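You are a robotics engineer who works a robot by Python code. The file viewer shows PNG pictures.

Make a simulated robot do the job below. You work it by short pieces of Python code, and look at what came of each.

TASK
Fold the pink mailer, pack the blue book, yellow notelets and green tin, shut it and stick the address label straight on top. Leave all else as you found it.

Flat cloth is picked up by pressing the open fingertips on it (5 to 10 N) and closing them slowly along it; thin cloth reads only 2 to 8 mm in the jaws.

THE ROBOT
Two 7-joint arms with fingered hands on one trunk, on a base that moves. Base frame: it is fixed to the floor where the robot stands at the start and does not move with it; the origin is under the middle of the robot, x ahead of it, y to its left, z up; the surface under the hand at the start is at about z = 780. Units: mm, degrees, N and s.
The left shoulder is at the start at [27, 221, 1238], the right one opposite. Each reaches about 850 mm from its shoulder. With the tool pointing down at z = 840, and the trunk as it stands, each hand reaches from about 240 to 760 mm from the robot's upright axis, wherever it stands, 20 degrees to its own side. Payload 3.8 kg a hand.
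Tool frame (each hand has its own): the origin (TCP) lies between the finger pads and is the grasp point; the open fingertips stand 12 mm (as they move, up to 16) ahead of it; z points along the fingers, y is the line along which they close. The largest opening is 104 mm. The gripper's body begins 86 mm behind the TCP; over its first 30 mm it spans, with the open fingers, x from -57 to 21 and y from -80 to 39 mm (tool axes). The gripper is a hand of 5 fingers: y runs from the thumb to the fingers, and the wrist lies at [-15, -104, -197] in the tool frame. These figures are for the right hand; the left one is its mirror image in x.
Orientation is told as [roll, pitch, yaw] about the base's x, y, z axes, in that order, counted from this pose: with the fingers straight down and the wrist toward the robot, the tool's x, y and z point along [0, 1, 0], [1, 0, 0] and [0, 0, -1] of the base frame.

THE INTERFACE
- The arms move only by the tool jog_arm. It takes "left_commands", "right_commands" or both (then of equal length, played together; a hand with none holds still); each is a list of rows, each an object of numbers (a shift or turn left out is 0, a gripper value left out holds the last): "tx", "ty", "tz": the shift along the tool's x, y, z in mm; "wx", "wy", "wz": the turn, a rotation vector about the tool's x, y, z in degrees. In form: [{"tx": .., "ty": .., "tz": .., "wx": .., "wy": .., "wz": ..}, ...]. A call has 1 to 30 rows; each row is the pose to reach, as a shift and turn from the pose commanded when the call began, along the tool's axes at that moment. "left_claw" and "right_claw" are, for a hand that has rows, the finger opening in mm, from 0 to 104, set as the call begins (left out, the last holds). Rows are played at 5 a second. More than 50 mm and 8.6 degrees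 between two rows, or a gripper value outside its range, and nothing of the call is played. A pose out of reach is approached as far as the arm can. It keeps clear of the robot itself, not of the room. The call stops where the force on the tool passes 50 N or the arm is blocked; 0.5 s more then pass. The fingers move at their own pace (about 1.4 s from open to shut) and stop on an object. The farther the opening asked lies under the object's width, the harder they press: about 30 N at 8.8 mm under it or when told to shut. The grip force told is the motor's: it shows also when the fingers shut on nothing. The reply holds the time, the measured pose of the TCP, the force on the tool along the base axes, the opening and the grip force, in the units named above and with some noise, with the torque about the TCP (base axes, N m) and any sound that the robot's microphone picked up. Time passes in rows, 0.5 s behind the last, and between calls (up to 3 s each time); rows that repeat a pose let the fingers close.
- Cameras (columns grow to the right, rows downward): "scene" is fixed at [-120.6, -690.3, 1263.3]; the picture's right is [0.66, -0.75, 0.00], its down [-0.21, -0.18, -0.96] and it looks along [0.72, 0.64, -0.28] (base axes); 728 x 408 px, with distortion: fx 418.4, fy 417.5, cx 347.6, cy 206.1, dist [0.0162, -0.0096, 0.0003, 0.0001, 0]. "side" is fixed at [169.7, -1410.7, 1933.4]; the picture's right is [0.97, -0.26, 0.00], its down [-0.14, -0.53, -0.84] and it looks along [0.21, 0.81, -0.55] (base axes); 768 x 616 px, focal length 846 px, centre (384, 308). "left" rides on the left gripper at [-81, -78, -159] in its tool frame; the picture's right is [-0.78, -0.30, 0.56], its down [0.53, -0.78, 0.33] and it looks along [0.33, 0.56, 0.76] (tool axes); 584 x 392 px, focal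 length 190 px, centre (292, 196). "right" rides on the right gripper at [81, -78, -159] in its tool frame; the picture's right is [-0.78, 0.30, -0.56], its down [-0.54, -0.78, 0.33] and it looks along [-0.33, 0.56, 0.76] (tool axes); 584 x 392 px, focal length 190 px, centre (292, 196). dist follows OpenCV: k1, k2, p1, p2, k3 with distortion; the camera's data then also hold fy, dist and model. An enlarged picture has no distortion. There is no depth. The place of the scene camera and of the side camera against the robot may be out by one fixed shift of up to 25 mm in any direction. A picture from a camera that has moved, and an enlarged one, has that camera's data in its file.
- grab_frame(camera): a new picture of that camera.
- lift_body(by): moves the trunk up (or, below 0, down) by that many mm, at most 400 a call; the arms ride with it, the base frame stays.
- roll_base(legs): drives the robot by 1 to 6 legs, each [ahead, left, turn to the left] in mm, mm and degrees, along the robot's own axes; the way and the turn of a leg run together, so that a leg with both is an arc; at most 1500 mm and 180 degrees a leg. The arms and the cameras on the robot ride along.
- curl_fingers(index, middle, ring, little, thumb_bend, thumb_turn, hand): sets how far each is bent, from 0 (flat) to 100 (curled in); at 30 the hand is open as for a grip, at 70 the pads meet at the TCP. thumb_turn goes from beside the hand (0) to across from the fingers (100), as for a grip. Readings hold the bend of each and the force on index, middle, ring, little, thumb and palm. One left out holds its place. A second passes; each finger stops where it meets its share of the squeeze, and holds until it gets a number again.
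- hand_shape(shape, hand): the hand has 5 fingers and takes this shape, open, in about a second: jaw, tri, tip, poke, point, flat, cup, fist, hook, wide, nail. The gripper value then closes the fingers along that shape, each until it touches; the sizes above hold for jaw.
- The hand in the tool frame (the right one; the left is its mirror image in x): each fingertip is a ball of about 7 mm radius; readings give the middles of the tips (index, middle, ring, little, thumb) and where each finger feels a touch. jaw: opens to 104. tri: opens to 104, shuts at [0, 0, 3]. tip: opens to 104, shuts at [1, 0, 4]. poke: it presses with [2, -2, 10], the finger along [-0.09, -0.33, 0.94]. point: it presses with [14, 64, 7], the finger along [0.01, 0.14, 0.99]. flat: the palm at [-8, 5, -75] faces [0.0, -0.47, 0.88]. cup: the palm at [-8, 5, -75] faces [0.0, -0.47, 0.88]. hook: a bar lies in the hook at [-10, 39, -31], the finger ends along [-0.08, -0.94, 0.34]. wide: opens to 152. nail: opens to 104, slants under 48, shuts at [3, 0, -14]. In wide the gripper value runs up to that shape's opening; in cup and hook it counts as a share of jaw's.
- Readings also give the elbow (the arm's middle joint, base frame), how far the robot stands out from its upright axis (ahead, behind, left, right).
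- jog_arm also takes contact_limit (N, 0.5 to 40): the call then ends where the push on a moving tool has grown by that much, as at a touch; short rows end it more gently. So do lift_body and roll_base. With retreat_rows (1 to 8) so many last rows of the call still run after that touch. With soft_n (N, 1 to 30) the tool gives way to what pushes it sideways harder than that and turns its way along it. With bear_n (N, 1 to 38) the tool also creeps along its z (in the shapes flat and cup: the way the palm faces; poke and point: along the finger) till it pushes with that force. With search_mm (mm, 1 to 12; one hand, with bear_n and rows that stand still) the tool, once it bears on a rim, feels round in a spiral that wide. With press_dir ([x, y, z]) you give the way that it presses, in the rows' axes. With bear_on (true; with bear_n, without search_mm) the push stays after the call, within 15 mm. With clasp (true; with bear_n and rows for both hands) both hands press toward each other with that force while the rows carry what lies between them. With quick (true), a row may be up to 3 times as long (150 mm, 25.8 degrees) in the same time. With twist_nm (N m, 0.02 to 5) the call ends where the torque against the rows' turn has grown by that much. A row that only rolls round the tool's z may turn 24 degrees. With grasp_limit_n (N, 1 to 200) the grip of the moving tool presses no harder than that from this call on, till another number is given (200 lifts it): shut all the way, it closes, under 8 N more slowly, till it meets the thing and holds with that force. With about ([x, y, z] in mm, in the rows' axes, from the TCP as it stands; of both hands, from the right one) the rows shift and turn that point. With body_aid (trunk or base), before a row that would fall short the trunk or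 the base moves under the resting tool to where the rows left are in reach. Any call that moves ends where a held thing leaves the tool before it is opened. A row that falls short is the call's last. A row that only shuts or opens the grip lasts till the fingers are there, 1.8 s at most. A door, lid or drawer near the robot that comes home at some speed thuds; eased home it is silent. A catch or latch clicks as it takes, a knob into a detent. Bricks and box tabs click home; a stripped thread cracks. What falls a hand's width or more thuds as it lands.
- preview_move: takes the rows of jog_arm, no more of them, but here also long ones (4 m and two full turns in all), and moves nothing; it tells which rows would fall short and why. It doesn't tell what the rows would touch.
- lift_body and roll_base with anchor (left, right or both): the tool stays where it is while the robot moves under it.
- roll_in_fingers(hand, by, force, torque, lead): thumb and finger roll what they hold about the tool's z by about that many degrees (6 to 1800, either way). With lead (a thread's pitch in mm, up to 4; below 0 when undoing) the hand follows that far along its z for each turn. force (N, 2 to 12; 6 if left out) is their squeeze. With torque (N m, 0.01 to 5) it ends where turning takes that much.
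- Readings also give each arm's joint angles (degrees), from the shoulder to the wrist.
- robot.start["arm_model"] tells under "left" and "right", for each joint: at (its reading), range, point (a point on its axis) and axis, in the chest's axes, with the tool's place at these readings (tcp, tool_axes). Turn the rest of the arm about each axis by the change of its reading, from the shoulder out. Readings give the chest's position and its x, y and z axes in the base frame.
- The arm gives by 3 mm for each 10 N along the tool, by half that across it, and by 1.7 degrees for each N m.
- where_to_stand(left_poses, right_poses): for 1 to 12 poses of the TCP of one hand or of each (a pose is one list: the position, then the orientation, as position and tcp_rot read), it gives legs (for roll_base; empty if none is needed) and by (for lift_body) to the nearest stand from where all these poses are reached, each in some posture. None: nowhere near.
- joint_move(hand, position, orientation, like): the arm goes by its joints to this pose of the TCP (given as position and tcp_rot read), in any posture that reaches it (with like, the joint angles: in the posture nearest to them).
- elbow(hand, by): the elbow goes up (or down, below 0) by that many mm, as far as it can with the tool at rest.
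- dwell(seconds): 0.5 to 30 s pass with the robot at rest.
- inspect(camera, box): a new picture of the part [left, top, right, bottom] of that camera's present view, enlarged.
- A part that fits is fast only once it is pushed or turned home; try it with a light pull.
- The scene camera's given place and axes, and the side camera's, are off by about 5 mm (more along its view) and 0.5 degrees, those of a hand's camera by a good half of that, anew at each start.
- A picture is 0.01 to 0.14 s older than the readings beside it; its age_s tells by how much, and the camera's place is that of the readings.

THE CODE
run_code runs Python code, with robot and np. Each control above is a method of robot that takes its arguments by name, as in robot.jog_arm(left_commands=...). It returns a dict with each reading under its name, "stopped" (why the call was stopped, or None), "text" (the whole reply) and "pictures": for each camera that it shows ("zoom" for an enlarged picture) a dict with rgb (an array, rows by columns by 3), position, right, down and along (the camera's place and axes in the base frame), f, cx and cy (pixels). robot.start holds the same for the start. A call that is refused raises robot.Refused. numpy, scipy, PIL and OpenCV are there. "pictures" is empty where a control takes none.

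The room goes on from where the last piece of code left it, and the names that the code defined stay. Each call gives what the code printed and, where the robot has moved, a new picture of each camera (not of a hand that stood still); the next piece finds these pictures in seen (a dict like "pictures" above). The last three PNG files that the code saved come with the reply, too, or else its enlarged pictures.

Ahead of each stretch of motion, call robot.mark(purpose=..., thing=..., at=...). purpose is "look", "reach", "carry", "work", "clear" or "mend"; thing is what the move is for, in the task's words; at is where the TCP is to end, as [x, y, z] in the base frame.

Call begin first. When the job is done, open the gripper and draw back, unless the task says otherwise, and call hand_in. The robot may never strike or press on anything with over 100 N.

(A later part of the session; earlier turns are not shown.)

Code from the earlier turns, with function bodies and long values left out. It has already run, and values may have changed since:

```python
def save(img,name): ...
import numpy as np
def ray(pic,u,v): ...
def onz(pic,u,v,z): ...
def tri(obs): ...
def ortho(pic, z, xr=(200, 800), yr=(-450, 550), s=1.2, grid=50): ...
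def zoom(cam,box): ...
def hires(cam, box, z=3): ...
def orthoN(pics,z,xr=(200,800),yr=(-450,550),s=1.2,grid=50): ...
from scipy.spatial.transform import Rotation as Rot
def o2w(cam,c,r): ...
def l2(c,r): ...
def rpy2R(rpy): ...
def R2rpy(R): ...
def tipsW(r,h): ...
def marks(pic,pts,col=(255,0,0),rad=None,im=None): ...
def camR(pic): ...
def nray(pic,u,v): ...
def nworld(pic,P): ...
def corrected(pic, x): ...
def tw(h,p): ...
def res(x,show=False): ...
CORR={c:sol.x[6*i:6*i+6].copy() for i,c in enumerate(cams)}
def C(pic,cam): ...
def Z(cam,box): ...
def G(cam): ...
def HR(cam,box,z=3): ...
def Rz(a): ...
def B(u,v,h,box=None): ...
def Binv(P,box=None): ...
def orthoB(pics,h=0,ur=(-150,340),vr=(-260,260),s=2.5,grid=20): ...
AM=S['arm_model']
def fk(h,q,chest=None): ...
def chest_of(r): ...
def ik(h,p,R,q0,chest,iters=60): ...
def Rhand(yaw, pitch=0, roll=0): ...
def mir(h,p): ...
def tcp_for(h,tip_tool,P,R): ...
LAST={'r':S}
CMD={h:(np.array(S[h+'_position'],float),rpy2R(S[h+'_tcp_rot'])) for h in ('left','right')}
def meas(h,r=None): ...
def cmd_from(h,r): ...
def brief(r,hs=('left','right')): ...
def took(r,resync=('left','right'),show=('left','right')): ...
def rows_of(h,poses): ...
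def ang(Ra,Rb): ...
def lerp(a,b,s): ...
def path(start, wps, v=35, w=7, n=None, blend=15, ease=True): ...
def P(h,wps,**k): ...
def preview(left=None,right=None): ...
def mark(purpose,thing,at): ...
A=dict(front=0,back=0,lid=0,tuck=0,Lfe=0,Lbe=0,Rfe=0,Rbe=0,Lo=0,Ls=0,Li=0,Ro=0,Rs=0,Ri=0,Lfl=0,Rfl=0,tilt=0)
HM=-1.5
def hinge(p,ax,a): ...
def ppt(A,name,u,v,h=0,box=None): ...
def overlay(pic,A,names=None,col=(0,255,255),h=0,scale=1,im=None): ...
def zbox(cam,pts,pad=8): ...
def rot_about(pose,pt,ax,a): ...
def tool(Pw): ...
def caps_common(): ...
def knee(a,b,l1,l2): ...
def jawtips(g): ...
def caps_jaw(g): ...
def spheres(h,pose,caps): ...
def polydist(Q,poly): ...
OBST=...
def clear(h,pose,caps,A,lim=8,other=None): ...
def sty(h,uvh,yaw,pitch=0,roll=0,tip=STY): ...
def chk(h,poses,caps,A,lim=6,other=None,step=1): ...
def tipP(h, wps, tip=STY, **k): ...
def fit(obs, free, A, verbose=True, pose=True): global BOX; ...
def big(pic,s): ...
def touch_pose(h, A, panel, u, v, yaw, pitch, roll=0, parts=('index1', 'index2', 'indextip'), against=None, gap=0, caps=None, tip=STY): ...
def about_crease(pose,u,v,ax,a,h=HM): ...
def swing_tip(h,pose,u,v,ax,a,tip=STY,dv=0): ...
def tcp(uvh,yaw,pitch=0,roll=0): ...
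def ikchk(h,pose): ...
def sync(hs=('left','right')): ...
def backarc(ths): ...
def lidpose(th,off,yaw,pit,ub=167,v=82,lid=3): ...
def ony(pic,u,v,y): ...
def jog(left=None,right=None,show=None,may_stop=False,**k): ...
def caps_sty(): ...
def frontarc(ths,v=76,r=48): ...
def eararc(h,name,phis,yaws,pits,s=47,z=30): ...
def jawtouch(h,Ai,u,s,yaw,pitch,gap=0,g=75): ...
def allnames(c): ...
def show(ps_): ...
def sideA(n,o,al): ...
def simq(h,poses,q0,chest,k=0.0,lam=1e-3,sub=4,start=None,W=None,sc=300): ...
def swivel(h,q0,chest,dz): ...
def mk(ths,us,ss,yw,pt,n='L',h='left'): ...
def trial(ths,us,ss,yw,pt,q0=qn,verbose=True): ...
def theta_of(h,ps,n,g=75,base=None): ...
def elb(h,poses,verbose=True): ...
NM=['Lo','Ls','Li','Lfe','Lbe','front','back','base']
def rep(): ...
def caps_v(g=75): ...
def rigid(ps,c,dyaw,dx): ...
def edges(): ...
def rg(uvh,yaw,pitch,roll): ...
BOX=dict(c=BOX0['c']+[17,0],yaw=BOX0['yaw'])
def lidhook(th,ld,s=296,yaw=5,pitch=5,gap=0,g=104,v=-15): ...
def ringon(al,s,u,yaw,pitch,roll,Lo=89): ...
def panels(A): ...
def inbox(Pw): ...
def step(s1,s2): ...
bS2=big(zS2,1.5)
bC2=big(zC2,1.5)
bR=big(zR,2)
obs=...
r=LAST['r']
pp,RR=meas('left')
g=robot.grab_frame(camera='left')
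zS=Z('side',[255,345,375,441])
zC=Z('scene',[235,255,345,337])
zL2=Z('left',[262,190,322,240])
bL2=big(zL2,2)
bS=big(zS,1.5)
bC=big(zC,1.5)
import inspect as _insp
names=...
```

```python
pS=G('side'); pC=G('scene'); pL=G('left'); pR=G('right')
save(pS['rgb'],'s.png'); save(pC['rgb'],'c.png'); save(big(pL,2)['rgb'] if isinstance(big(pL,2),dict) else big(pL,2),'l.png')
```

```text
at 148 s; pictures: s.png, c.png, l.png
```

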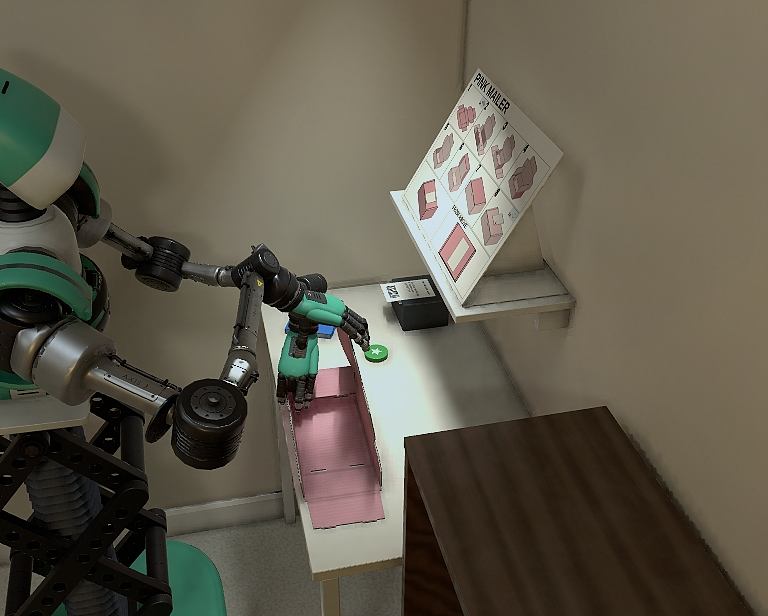

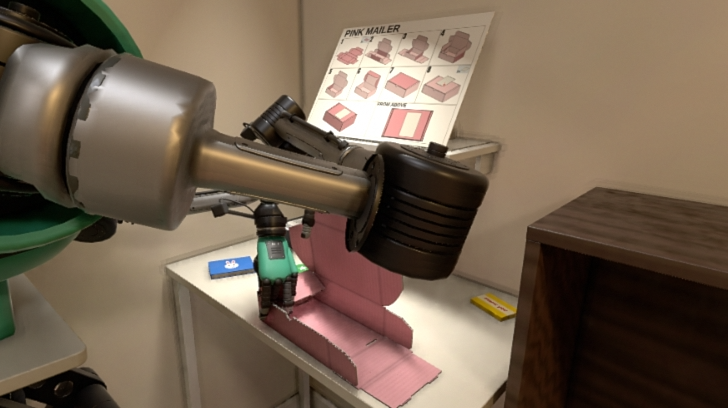

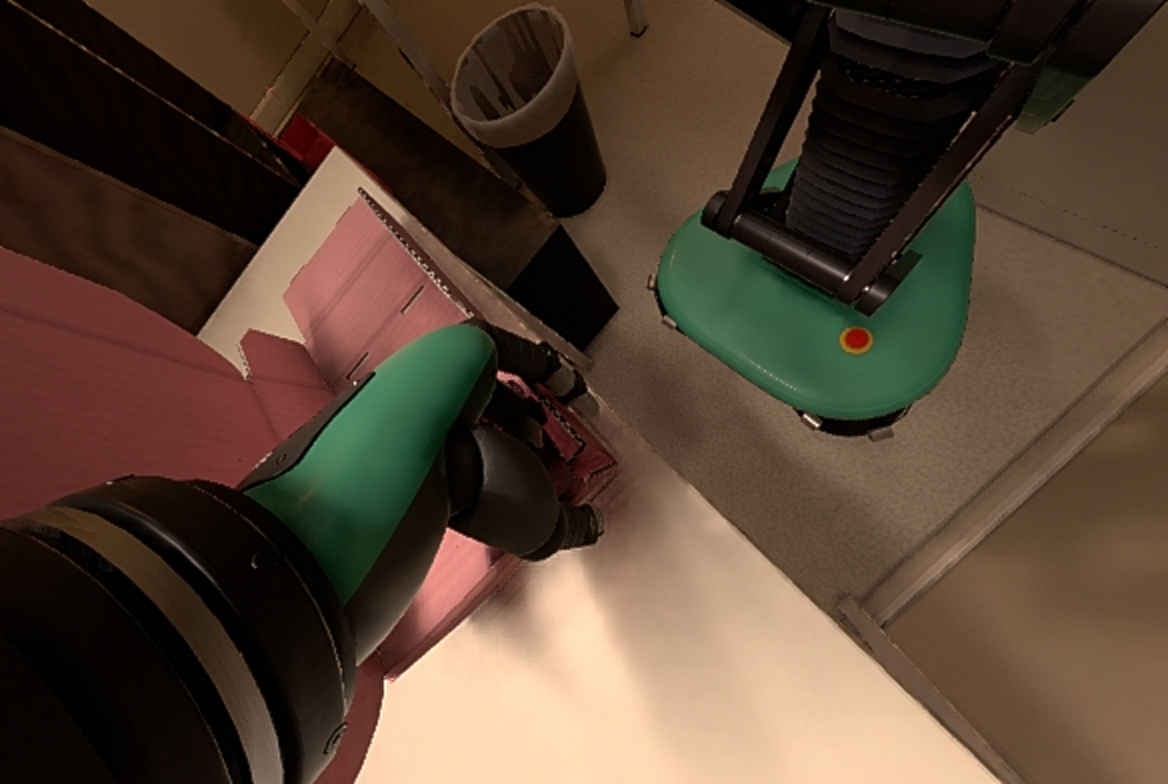

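```python
bS=Z('side',[255,345,375,441]); bC=Z('scene',[235,255,345,337]); bR=G('right')
save(bS['rgb'],'s.png'); save(bC['rgb'],'c.png'); save(big(bR,2)['rgb'],'r.png')
print(LAST['r']['text'][:3000])
```

```text
t: 145.8
left_position: [325.3, -62.7, 820.5]
left_tcp_rot: [-7.9, 15.4, -111.5]
left_force: [-0.7, 0.0, 0.3]
left_mean force: [-0.46, 0.09, 3.91]
left_wrist_torque: [0.06, 0.02, -0.13]
left_finger_gap: 21.0
left_gripper_force: 11.3
left_shape: fingers
left_bend: [51.0, 100.0, 38.0, 40.0, 72.0, 100.0]
left_finger forces: [0.2, 6.8, 0.1, 4.7, 10.5, 0.0]
left_fingertips: [[-6.1, 30.8, 4.6], [10.2, -7.0, -57.2], [26.3, 50.2, 0.2], [44.3, 46.8, -13.2], [2.2, -3.5, 0.1]]
left_touch: [-, [9.2, 16.9, -25.2], -, [42.8, 43.2, -13.6], [3.6, 1.1, -2.6]]
left_joint angles: [39.4, 18.0, -44.6, 80.8, 59.4, -96.5, -67.8]
left_elbow: [110.2, 153.0, 1018.2]
right_position: [388.0, -197.2, 1009.9]
right_tcp_rot: [-0.1, -5.0, 0.3]
right_force: [0.9, 0.7, 0.5]
right_mean force: [0.55, 0.31, 0.25]
right_wrist_torque: [0.0, 0.01, 0.0]
right_finger_gap: 97.3
right_gripper_force: 0.0
right_shape: jaw
right_bend: [31.0, 30.0, 30.0, 30.0, 10.0, 97.0]
right_finger forces: [0.3, 0.1, 0.0, 0.1, 0.0, 0.0]
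right_fingertips: [[5.7, 59.3, 1.8], [-11.1, 59.0, 3.7], [-27.5, 59.3, 1.3], [-42.9, 57.2, -19.0], [-0.2, -60.0, 1.2]]
right_touch: [[6.4, 45.4, -20.2], -, -, -, -]
right_joint angles: [71.2, 39.0, -74.3, 118.1, 35.0, -87.4, 73.4]
right_elbow: [161.1, -522.0, 1153.5]
trunk travel left (down, up): [-309.0, 147.0]
robot x, y, heading: [-100.1, -139.0, 0.4]
stands out: [560.0, 388.0, 370.0, 447.0]
chest position: [-112.7, -140.0, 1240.0]
chest axes: [[0.9983, 0.0063, -0.0578], [-0.0063, 1.0, -0.0001], [0.0578, 0.0005, 0.9983]]
stops so far: 1
at 148 s; pictures: s.png, c.png, r.png
```

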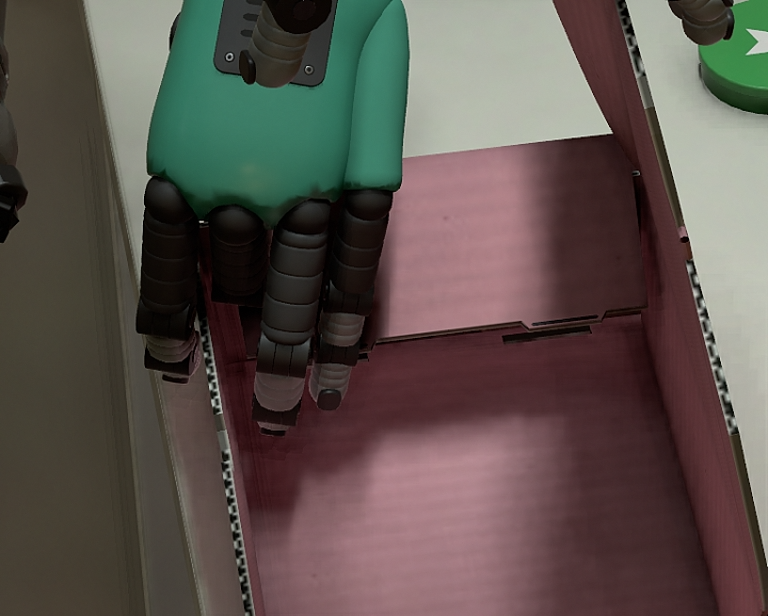

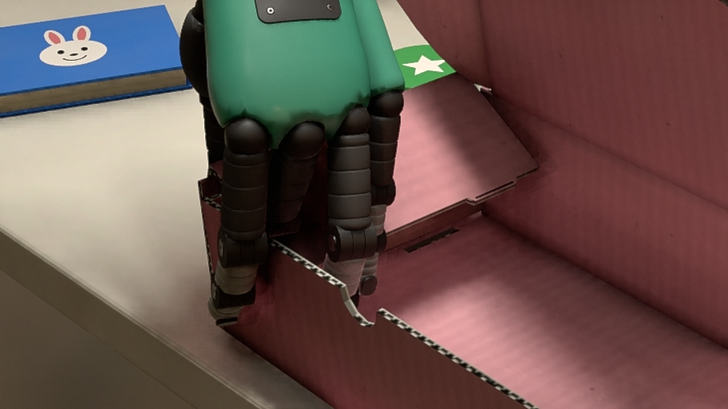

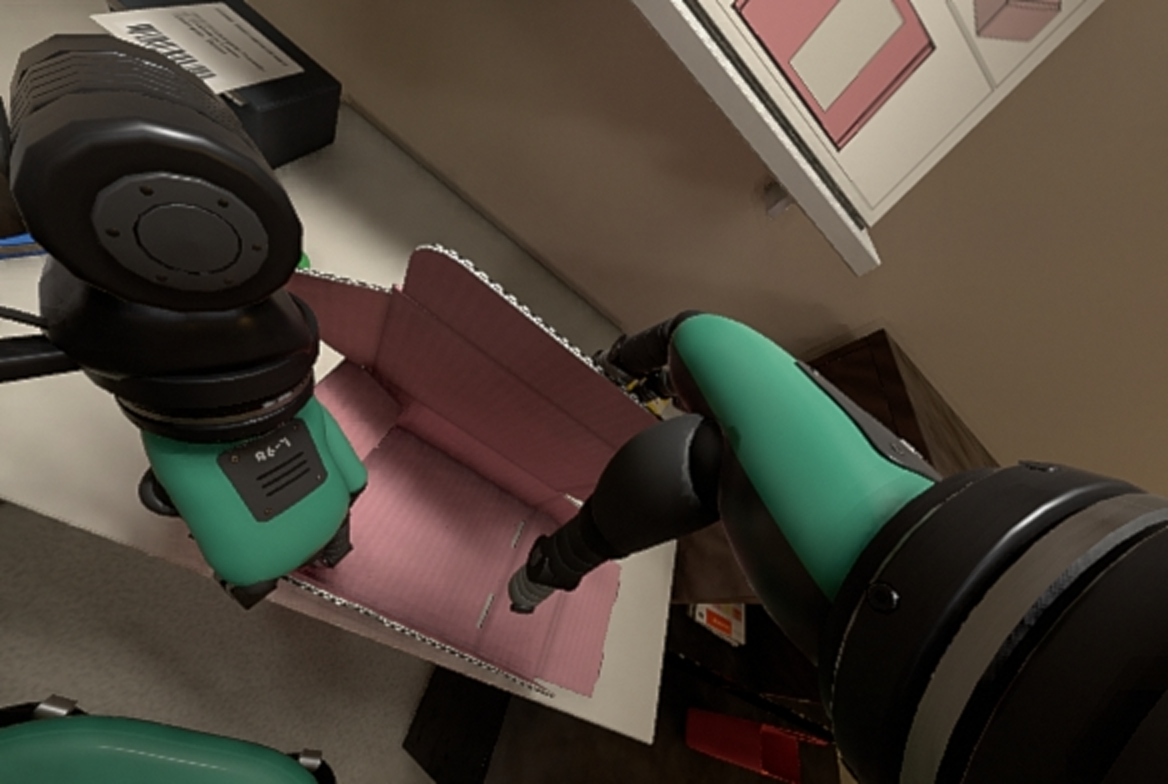

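```python
bL2=Z('left',[262,190,322,240]); bS2=Z('side',[275,410,415,535]); bC2=Z('scene',[290,280,460,400])
for n_,p_ in (('bL2',bL2),('bS2',bS2),('bC2',bC2),('bS',bS),('bC',bC)): print(n_,p_['rgb'].shape)
save(big(bL2,1.5)['rgb'],'l.png'); save(big(bS2,1.5)['rgb'],'s2.png'); save(big(bC2,1.5)['rgb'],'c2.png')
print(OBST); print(NM); print(CORR)
```

```text
bL2 (392, 584, 3)
bS2 (616, 768, 3)
bC2 (409, 728, 3)
bS (616, 768, 3)
bC (409, 728, 3)
{'table': ((299, -499, 750), (790, 345, 780.5)), 'shelf': ((580, -328, 1108), (795, 160, 1400)), 'cab': ((430, -1300, 0), (790, -524, 1071)), 'wallL': ((-500, 345, 0), (800, 500, 2000)), 'wallB': ((785, -900, 0), (900, 500, 2000)), 'disp': ((585, 118, 780), (745, 245, 857)), 'tin': ((509, 20, 780), (563, 75, 794)), 'book': ((352, 133, 780), (488, 257, 795)), 'notes': ((657, -445, 780), (744, -340, 792))}
['Lo', 'Ls', 'Li', 'Lfe', 'Lbe', 'front', 'back', 'base']
{'right': array([ 2.91723696,  2.26327341,  5.72382276,  0.04416393,  0.03901421,
       -0.10113362]), 'left': array([ 0.04625526,  1.78502339,  3.05871834, -0.2009096 ,  0.03330364,
       -0.08336689]), 'scene': array([ 6.10362694, 12.08055813, -5.52528742, -0.39081366, -0.4509156 ,
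       -0.68188742]), 'side': array([ 0.74272313, 12.27884179, 11.19707586, -0.53626194, -0.14798446,
       -0.26904354])}
at 148 s; pictures: l.png, s2.png, c2.png
```

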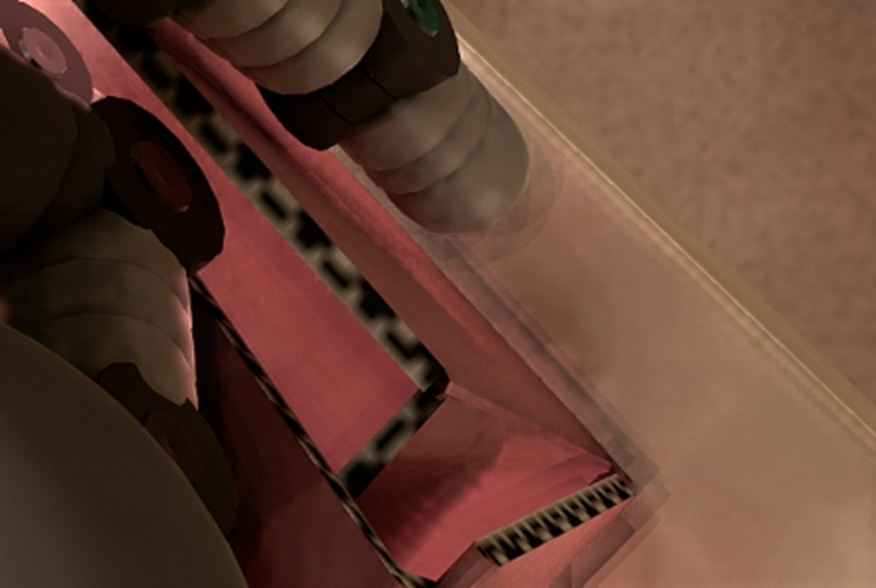

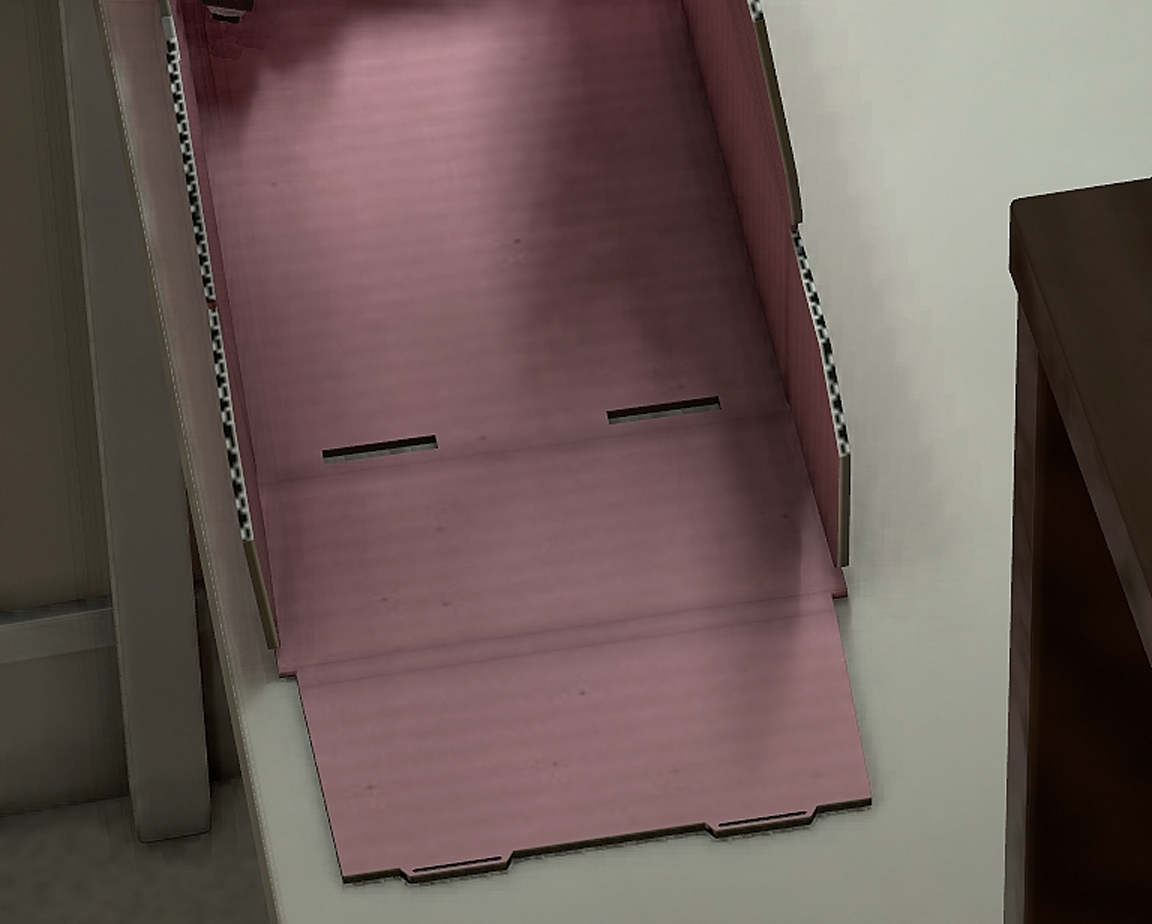

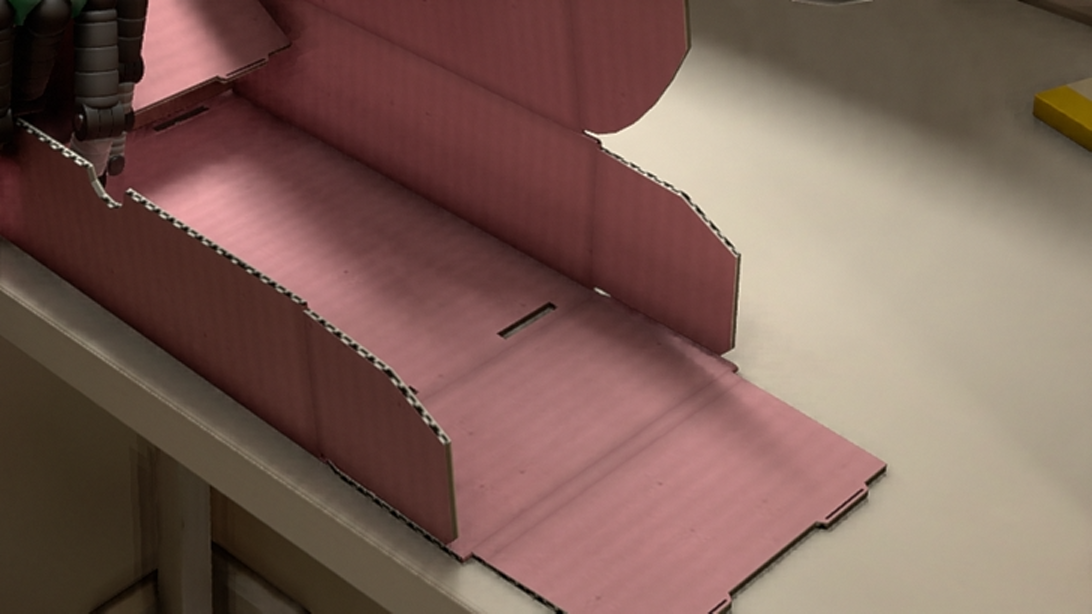

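```python
k=1/1.5
obs=[(bS,647,306,'Li',63.5,238.8,-3),(bS,612,134,'Li',66.7,177,-3),(bS,684,239,'lid',266,-96.5,0),
(bC,539,167,'Li',63.5,238.8,-3),(bC,455,73,'Li',66.7,177,-3),(bC,199,180,'Lo',-70.5,171.5,-3),(bC,346,285,'front',-132.3,10,0),(bC,383,309,'front',-132.3,-10,0),
(bL2,448*k,381*k,'front',-132.3,105.3,-3),(bL2,634*k,491*k,'Lo',-70.5,108.5,-3),(bL2,495*k,563*k,'Lo',-70.5,171.5,-3),
(bS2,344*k,877*k,'Ri',-63.5,-238.8,0),(bS2,871*k,798*k,'Ri',63.5,-238.8,0),(bC2,886*k,464*k,'Ri',63.5,-238.8,0)]
A.update(Lo=75,Ls=65,Li=65)
fit(obs,['front','back','lid','Lo','Ls','Li'],A)
rep(); edges()
save(overlay(bS,A,NM,h=-3,scale=1.5),'s.png'); save(overlay(bC,A,NM,h=-3,scale=1.5),'c.png')
print(inbox(tipsW(LAST['r'],'left')))
```

```text
c [ 385.8 -173.3] yaw -3.36 {'front': np.float64(84.3), 'back': np.float64(87.5), 'lid': np.float64(11.5), 'Lo': np.float64(79.9), 'Ls': np.float64(46.4), 'Li': np.float64(78.1)} err [0.5 5.  0.  0.2 2.7 2.9 0.6 1.7 2.6 3.  0.4 0.7 0.9 0.8]
Lfe -127.5 144 [-36.3 103.8  60.5]
Lfe -114 170 [ -9.1 103.8  49.7]
Lbe 127 144 [ 32.9 103.8  58.1]
Lbe 114 169.5 [  6.8 103.8  46.3]
Lo 0 171.5 [ -0.  117.1  62. ]
Li 0 177 [ -0.  115.9  64.8]
Li 0 238.8 [-0.  59.6 39.2]
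[[-82.2 224.6  21.9]
 [-52.3 185.9 -34. ]
 [-56.9 252.2  15.2]
 [-38.1 252.7   2.5]
 [-63.7 194.1  22.2]]
table edge u at v: [(107, -88.5), (0, -85.3), (-107, -82.1), (-210, -79.1)]
[[-82.16322186  81.67647384  25.13643062]
 [-52.27845632  93.7552388   92.03018388]
 [-56.90562906  53.74725289  19.89308985]
 [-38.0845075   48.01322715  31.20707818]
 [-63.74221341 109.51275973  37.44243061]]
at 148 s; pictures: s.png, c.png
```

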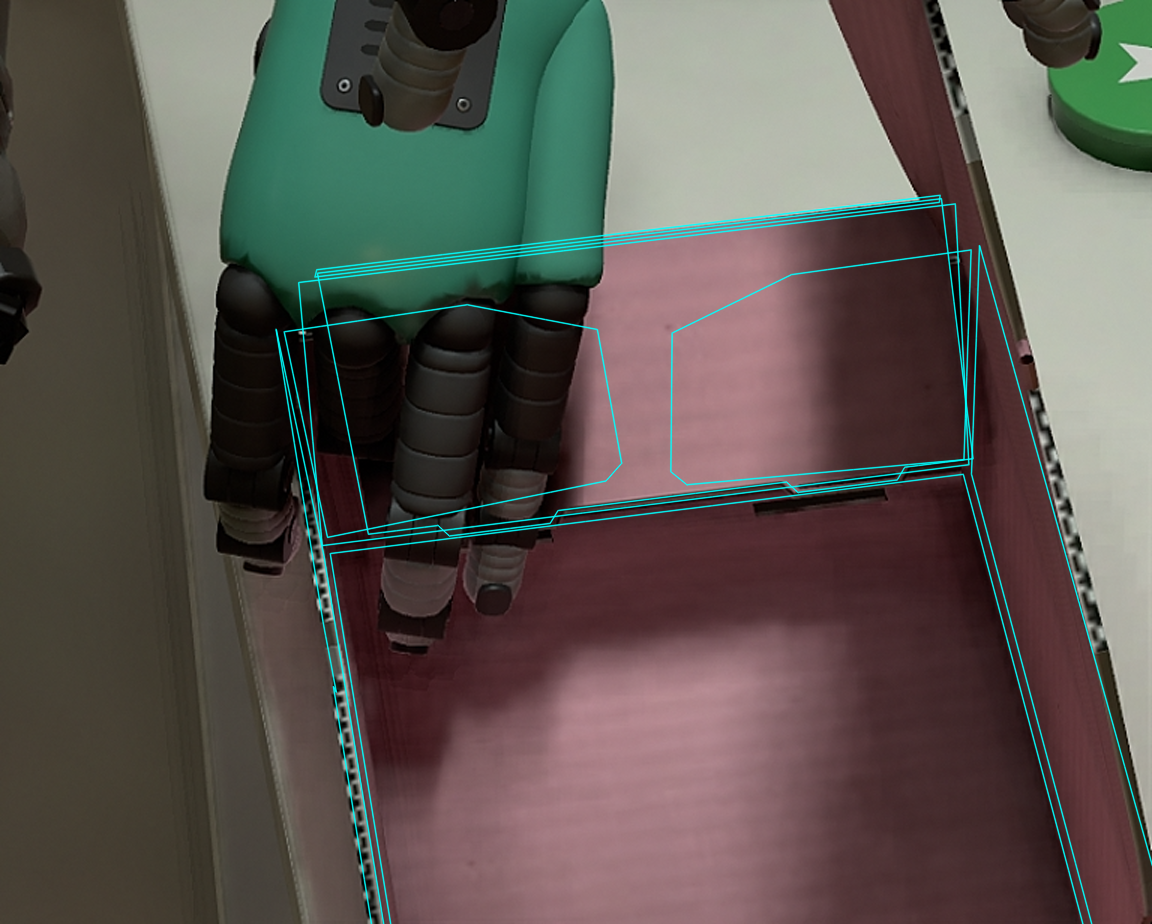

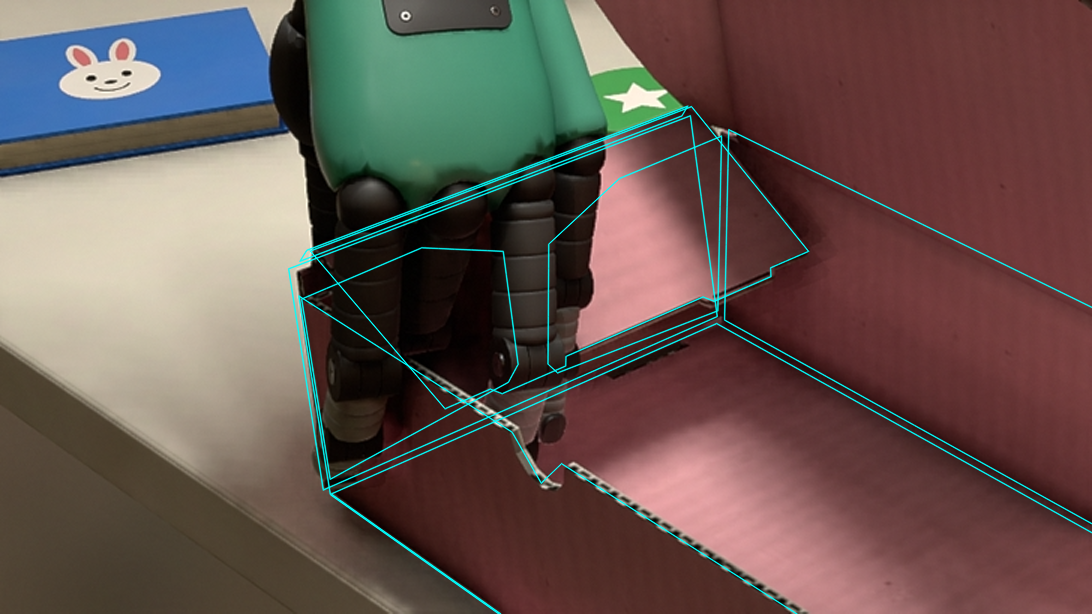

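```python
sync()
r=robot.preview_move(left_commands=[dict(tx=0)])
print(inbox(np.array(r['left fingertips at the last pose, as now bent (base frame)'])).round(1))
print(panels(A)['Rfl'][1], panels(A)['Rbe'][1])
A2=dict(A,back=84,lid=7)
def backpinch(th,v=-97,z=43.5,roll=62,dz=0,pitch=None):
    p=B(69+z*np.cos(np.radians(th)),v,HM+z*np.sin(np.radians(th)))
    R=Rot.from_rotvec(np.radians(90-th)*(Rz(BOX['yaw'])@[0,1,0])).as_matrix()@Rhand(BOX['yaw'],0,roll)
    return (p+R[:,2]*dz,R)
for roll in (55,62,70):
  for v in (-92,-97,-102):
    ps=backpinch(84,v,43.5,roll)
    print(roll,v,clear('right',ps,caps_jaw(3),A2,lim=7))
print(Binv(CMD['right'][0]), AM['right']['range'])
```

```text
[[-84.7  80.5  25.4]
 [-55.4  93.2  93.4]
 [-58.1  55.   21.4]
 [-40.8  50.   32.4]
 [-49.3 126.6  39.4]]
[(134.5, -96.5), (136, -105), (141, -114), (150, -124), (170, -139), (191, -150.5), (241, -150.5), (259.5, -96.5)] [(72, -105.3), (72, -166), (76, -169.5), (114, -169.5), (127, -144), (129.5, -105.3)]
55 -92 {('thumbtip', 'back'): -0.3, ('middletip', 'back'): 0.0, ('indextip', 'back'): 0.0, ('ringtip', 'Rbe'): 1.0, ('ringtip', 'back'): 1.3, ('littletip', 'Rbe'): 3.0, ('index2', 'back'): 4.5, ('middletip', 'Rbe'): 5.6, ('middle2', 'back'): 6.6, ('middle2', 'Rbe'): 7.0}
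55 -97 {('thumbtip', 'back'): -0.3, ('middletip', 'back'): 0.0, ('indextip', 'back'): 0.0, ('ringtip', 'Rbe'): 1.1, ('middletip', 'Rbe'): 1.9, ('littletip', 'Rbe'): 3.0, ('ringtip', 'back'): 3.8, ('index2', 'back'): 4.5, ('thumbtip', 'Rbe'): 5.1, ('middle2', 'Rbe'): 6.6, ('index2', 'Rbe'): 6.6, ('middle2', 'back'): 6.7}
55 -102 {('thumbtip', 'back'): -0.3, ('middletip', 'back'): 0.0, ('indextip', 'back'): 0.0, ('middletip', 'Rbe'): 0.0, ('ringtip', 'Rbe'): 1.1, ('thumbtip', 'Rbe'): 1.5, ('littletip', 'Rbe'): 3.1, ('index2', 'back'): 4.5, ('index2', 'Rbe'): 4.8, ('indextip', 'Rbe'): 5.2, ('middle2', 'Rbe'): 6.6}
62 -92 {('thumbtip', 'back'): -0.3, ('middletip', 'back'): -0.0, ('indextip', 'back'): 0.0, ('ringtip', 'back'): 1.0, ('ringtip', 'Rbe'): 1.0, ('littletip', 'Rbe'): 3.0, ('index2', 'back'): 4.5, ('palm', 'Rbe'): 4.7, ('littletip', 'table'): 5.4, ('middle2', 'back'): 6.6, ('middletip', 'Rbe'): 6.8}
62 -97 {('thumbtip', 'back'): -0.3, ('middletip', 'back'): -0.0, ('indextip', 'back'): 0.0, ('ringtip', 'Rbe'): 1.0, ('ringtip', 'back'): 2.1, ('middletip', 'Rbe'): 2.9, ('littletip', 'Rbe'): 3.0, ('index2', 'back'): 4.5, ('thumbtip', 'Rbe'): 5.3, ('littletip', 'table'): 5.4, ('index2', 'Rbe'): 6.1, ('middle2', 'back'): 6.6, ('middle2', 'Rbe'): 6.6}
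62 -102 {('thumbtip', 'back'): -0.3, ('middletip', 'back'): -0.0, ('indextip', 'back'): 0.0, ('middletip', 'Rbe'): 0.3, ('ringtip', 'Rbe'): 1.1, ('thumbtip', 'Rbe'): 1.7, ('littletip', 'Rbe'): 3.1, ('index2', 'back'): 4.5, ('index2', 'Rbe'): 4.6, ('indextip', 'Rbe'): 4.9, ('ringtip', 'back'): 5.3, ('littletip', 'table'): 5.4, ('middle2', 'Rbe'): 6.6}
70 -92 {('thumbtip', 'back'): -0.3, ('middletip', 'back'): 0.0, ('indextip', 'back'): 0.0, ('ringtip', 'back'): 1.0, ('littletip', 'table'): 1.5, ('ringtip', 'Rbe'): 2.0, ('little2', 'table'): 2.7, ('littletip', 'Rbe'): 2.9, ('palm', 'Rbe'): 4.2, ('index2', 'back'): 4.5, ('littletip', 'Ro'): 4.9, ('middle2', 'back'): 6.6, ('little1', 'table'): 6.8}
70 -97 {('thumbtip', 'back'): -0.3, ('middletip', 'back'): -0.0, ('indextip', 'back'): 0.0, ('ringtip', 'Rbe'): 1.0, ('ringtip', 'back'): 1.1, ('littletip', 'table'): 1.5, ('little2', 'table'): 2.7, ('littletip', 'Rbe'): 3.0, ('middletip', 'Rbe'): 4.1, ('index2', 'back'): 4.5, ('littletip', 'Ro'): 4.9, ('thumbtip', 'Rbe'): 5.4, ('index2', 'Rbe'): 5.6, ('middle2', 'back'): 6.6, ('middle2', 'Rbe'): 6.6, ('little1', 'table'): 6.8}
70 -102 {('thumbtip', 'back'): -0.3, ('middletip', 'back'): -0.0, ('indextip', 'back'): 0.0, ('middletip', 'Rbe'): 0.9, ('ringtip', 'Rbe'): 1.0, ('littletip', 'table'): 1.5, ('thumbtip', 'Rbe'): 1.8, ('little2', 'table'): 2.7, ('ringtip', 'back'): 3.0, ('littletip', 'Rbe'): 3.0, ('index2', 'back'): 4.5, ('index2', 'Rbe'): 4.5, ('indextip', 'Rbe'): 4.5, ('littletip', 'Ro'): 4.9, ('middle2', 'Rbe'): 6.6, ('little1', 'table'): 6.8}
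[  1.90090601 -23.9789458  224.95514914] [[-66.0, 170.0], [-23.0, 147.0], [-147.0, 147.0], [2.0, 144.0], [-164.0, 164.0], [-115.0, 115.0], [-172.0, 172.0]]
at 148 s; pictures: scene, left, side
```

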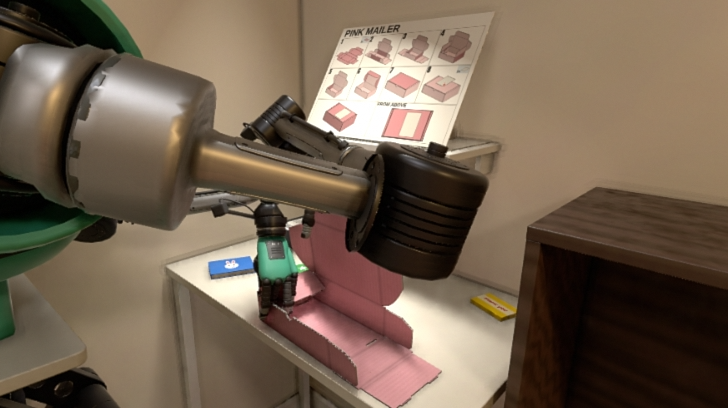

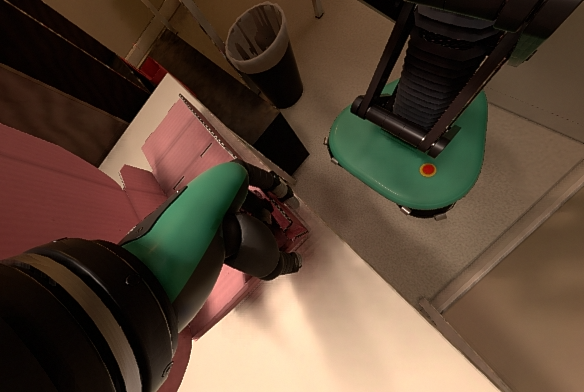

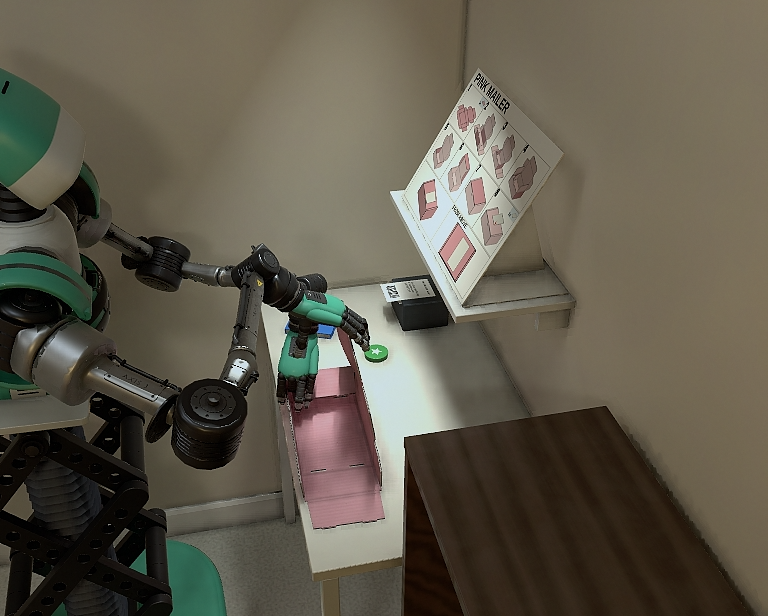

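```python
gp=backpinch(85,-96,43.5,58)
wps=[tcp((30,-45,230),3,-3,3),tcp((52,-150,226),1,0,18),tcp((70,-192,150),0,2,42),backpinch(85,-96,43.5,58,-65),gp]
pr=P('right',wps,v=40,w=7.5,blend=40); print(len(pr))
for nm,a in (('now',A),('84',A2),('72',dict(A,back=72,lid=5))):
    print(nm); chk('right',pr,caps_jaw(104),a,lim=6,other=('left',CMD['left'],caps_v()))
o=elb('right',pr)
preview(right=pr);
```

```text
12
now
84
0 {'index2|tuck': -7.5, 'ring2|tuck': -6.7, 'littletip|tuck': -5.4, 'middle2|tuck': -5.3, 'indextip|tuck': -5.1, 'middletip|tuck': -4.1}
1 {'index2|tuck': 2.1}
72
right elbow x 40.0 154.0 y -621.0 -530.0 z 1053.0 1169.0 q end [ 34.  44. -54.  75. 118. -22.   1.] margin [ 99.  64.  74.  28.  44.  31. 101.]
preview: every row is in reach
right fingertips at the last pose, as now bent (base frame): [[508.0, -270.0, 824.0], [511.0, -279.0, 809.0], [510.0, -291.0, 797.0], [506.0, -316.0, 795.0], [394.0, -269.0, 831.0]]
at 148 s; pictures: scene, side
```

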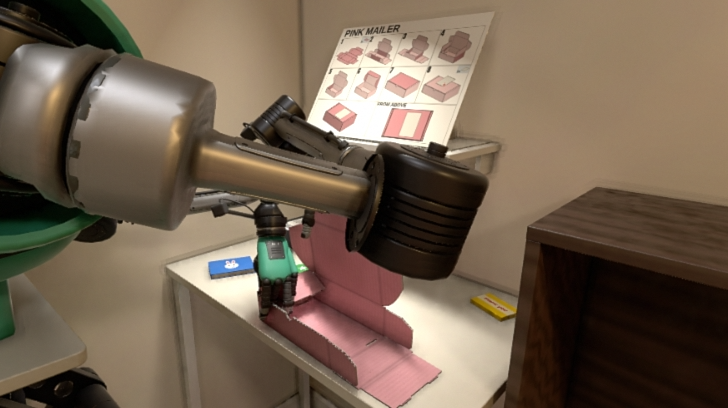

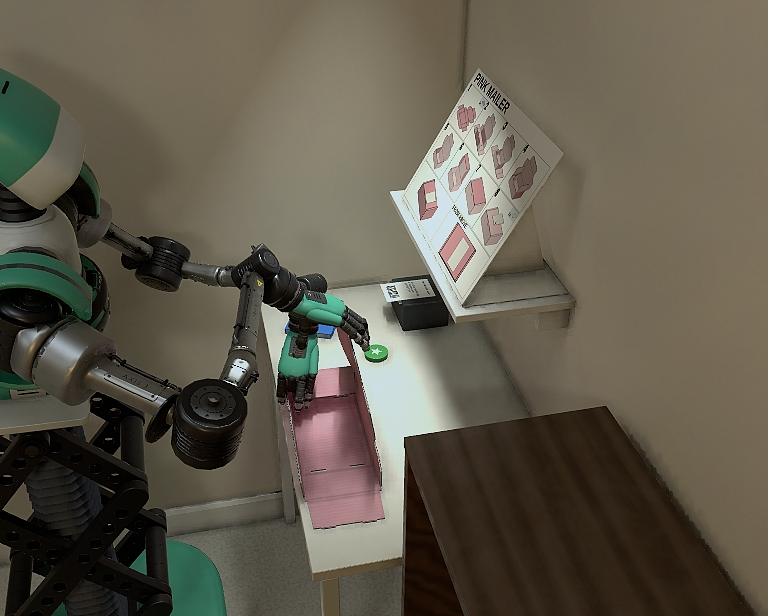

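```python
wps=[tcp((38,-36,230),3,-3,2),tcp((58,-150,226),1,0,18),tcp((72,-192,150),0,2,42),backpinch(85,-96,43.5,58,-65),gp]
pr=P('right',wps,v=32,w=7,blend=35); print(len(pr))
chk('right',pr,caps_jaw(104),A,lim=6,other=('left',CMD['left'],caps_v()))
mark('reach','pink mailer back wall',gp[0])
r=jog(right=pr,show=['left','right'])
sync(); print(r['left_bend'], inbox(tipsW(r,'left')).round(1))
bS=Z('side',[255,345,375,441]); bC=Z('scene',[235,255,345,337]); bR=G('right')
save(overlay(bS,A,NM,h=-3,scale=1.5),'s.png'); save(overlay(bC,A,NM,h=-3,scale=1.5),'c.png'); save(overlay(bR,A,['back','Rbe','Rfl','lid','base'],scale=2),'r.png')
```

```text
14
t 149.8 stopped: stopped in row 8 (left hand): the held thing left the tool; the commanded pose is now the measured one
  left p [324.1, -60.9, 820.6] uvh [-68.2 108.6  37. ] rot [-7.8, 15.3, -111.4] F [-0.5, 0.7, 2.3] gap 26.7 grip 9.3 ff [2.4, 4.4, 0.0, 2.8, 7.8, 0.1] q [39, 18, -44, 81, 60, -97, -68]
  right p [439.8, -337.3, 988.9] uvh [  63.5 -160.5  205.3] rot [25.0, 0.4, -2.7] F [0.4, 0.5, -0.4] gap 98.1 grip 0.1 ff [0.0, 0.0, 0.0, 0.0, 0.0, 0.0] q [60, 65, -62, 107, 65, -48, 54]
  | right joints allow a turn about the tool's z of: [160.0, -150.0]
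  | stops so far: 1
  | stopped in row 8 (left hand): the held thing left the tool; the commanded pose is now the measured one
Traceback (most recent call last):
  File "code136", line 5, in <module>
    r=jog(right=pr,show=['left','right'])
  File "code55", line 5, in jog
    if r['stopped'] and not may_stop and 'contact_limit' not in k: raise RuntimeError('stopped early')
                                                                   ^^^^^^^^^^^^^^^^^^^^^^^^^^^^^^^^^^^
RuntimeError: stopped early
at 150 s; pictures: scene, right, left, side
```

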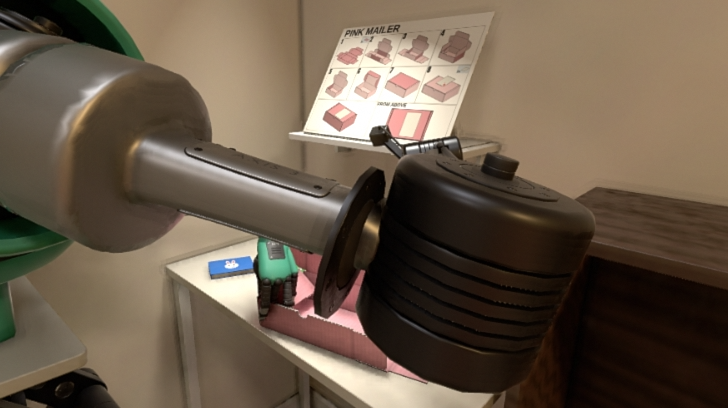

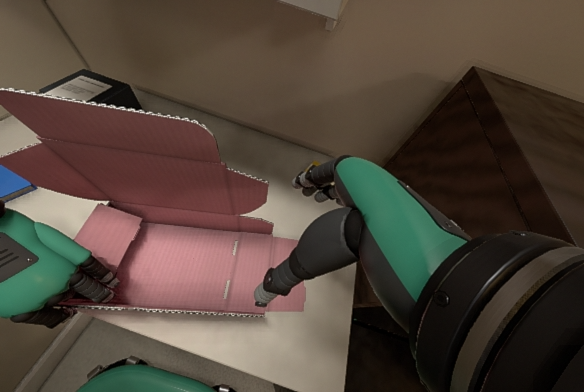

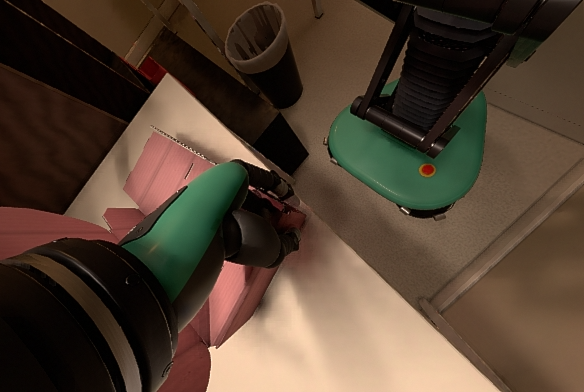

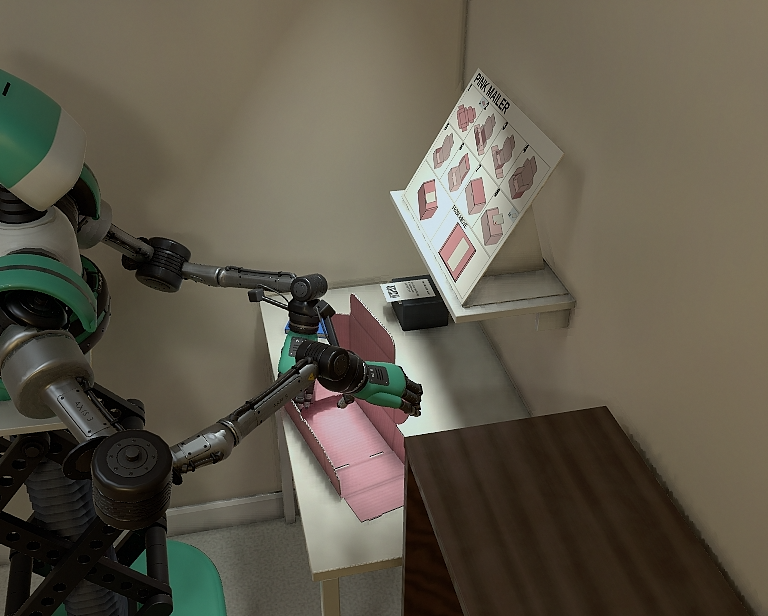

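```python
r=LAST['r']; sync(); print(r['left_bend'], r['left_touch'])
bS=Z('side',[255,345,375,441]); bS2=Z('side',[275,410,415,535]); bR=Z('right',[40,150,330,345])
save(big(bS,1.5)['rgb'],'s.png'); save(big(bS2,1.5)['rgb'],'s2.png'); save(big(bR,2)['rgb'],'r.png')
```

```text
[50.0, 100.0, 39.0, 41.0, 68.0, 100.0] [[-2.5, 30.3, 3.4], [10.0, 17.3, -24.8], None, [41.4, 40.4, -13.8], [8.0, -3.1, -1.3]]
at 155 s; pictures: scene, left, side, s.png, s2.png, r.png
```

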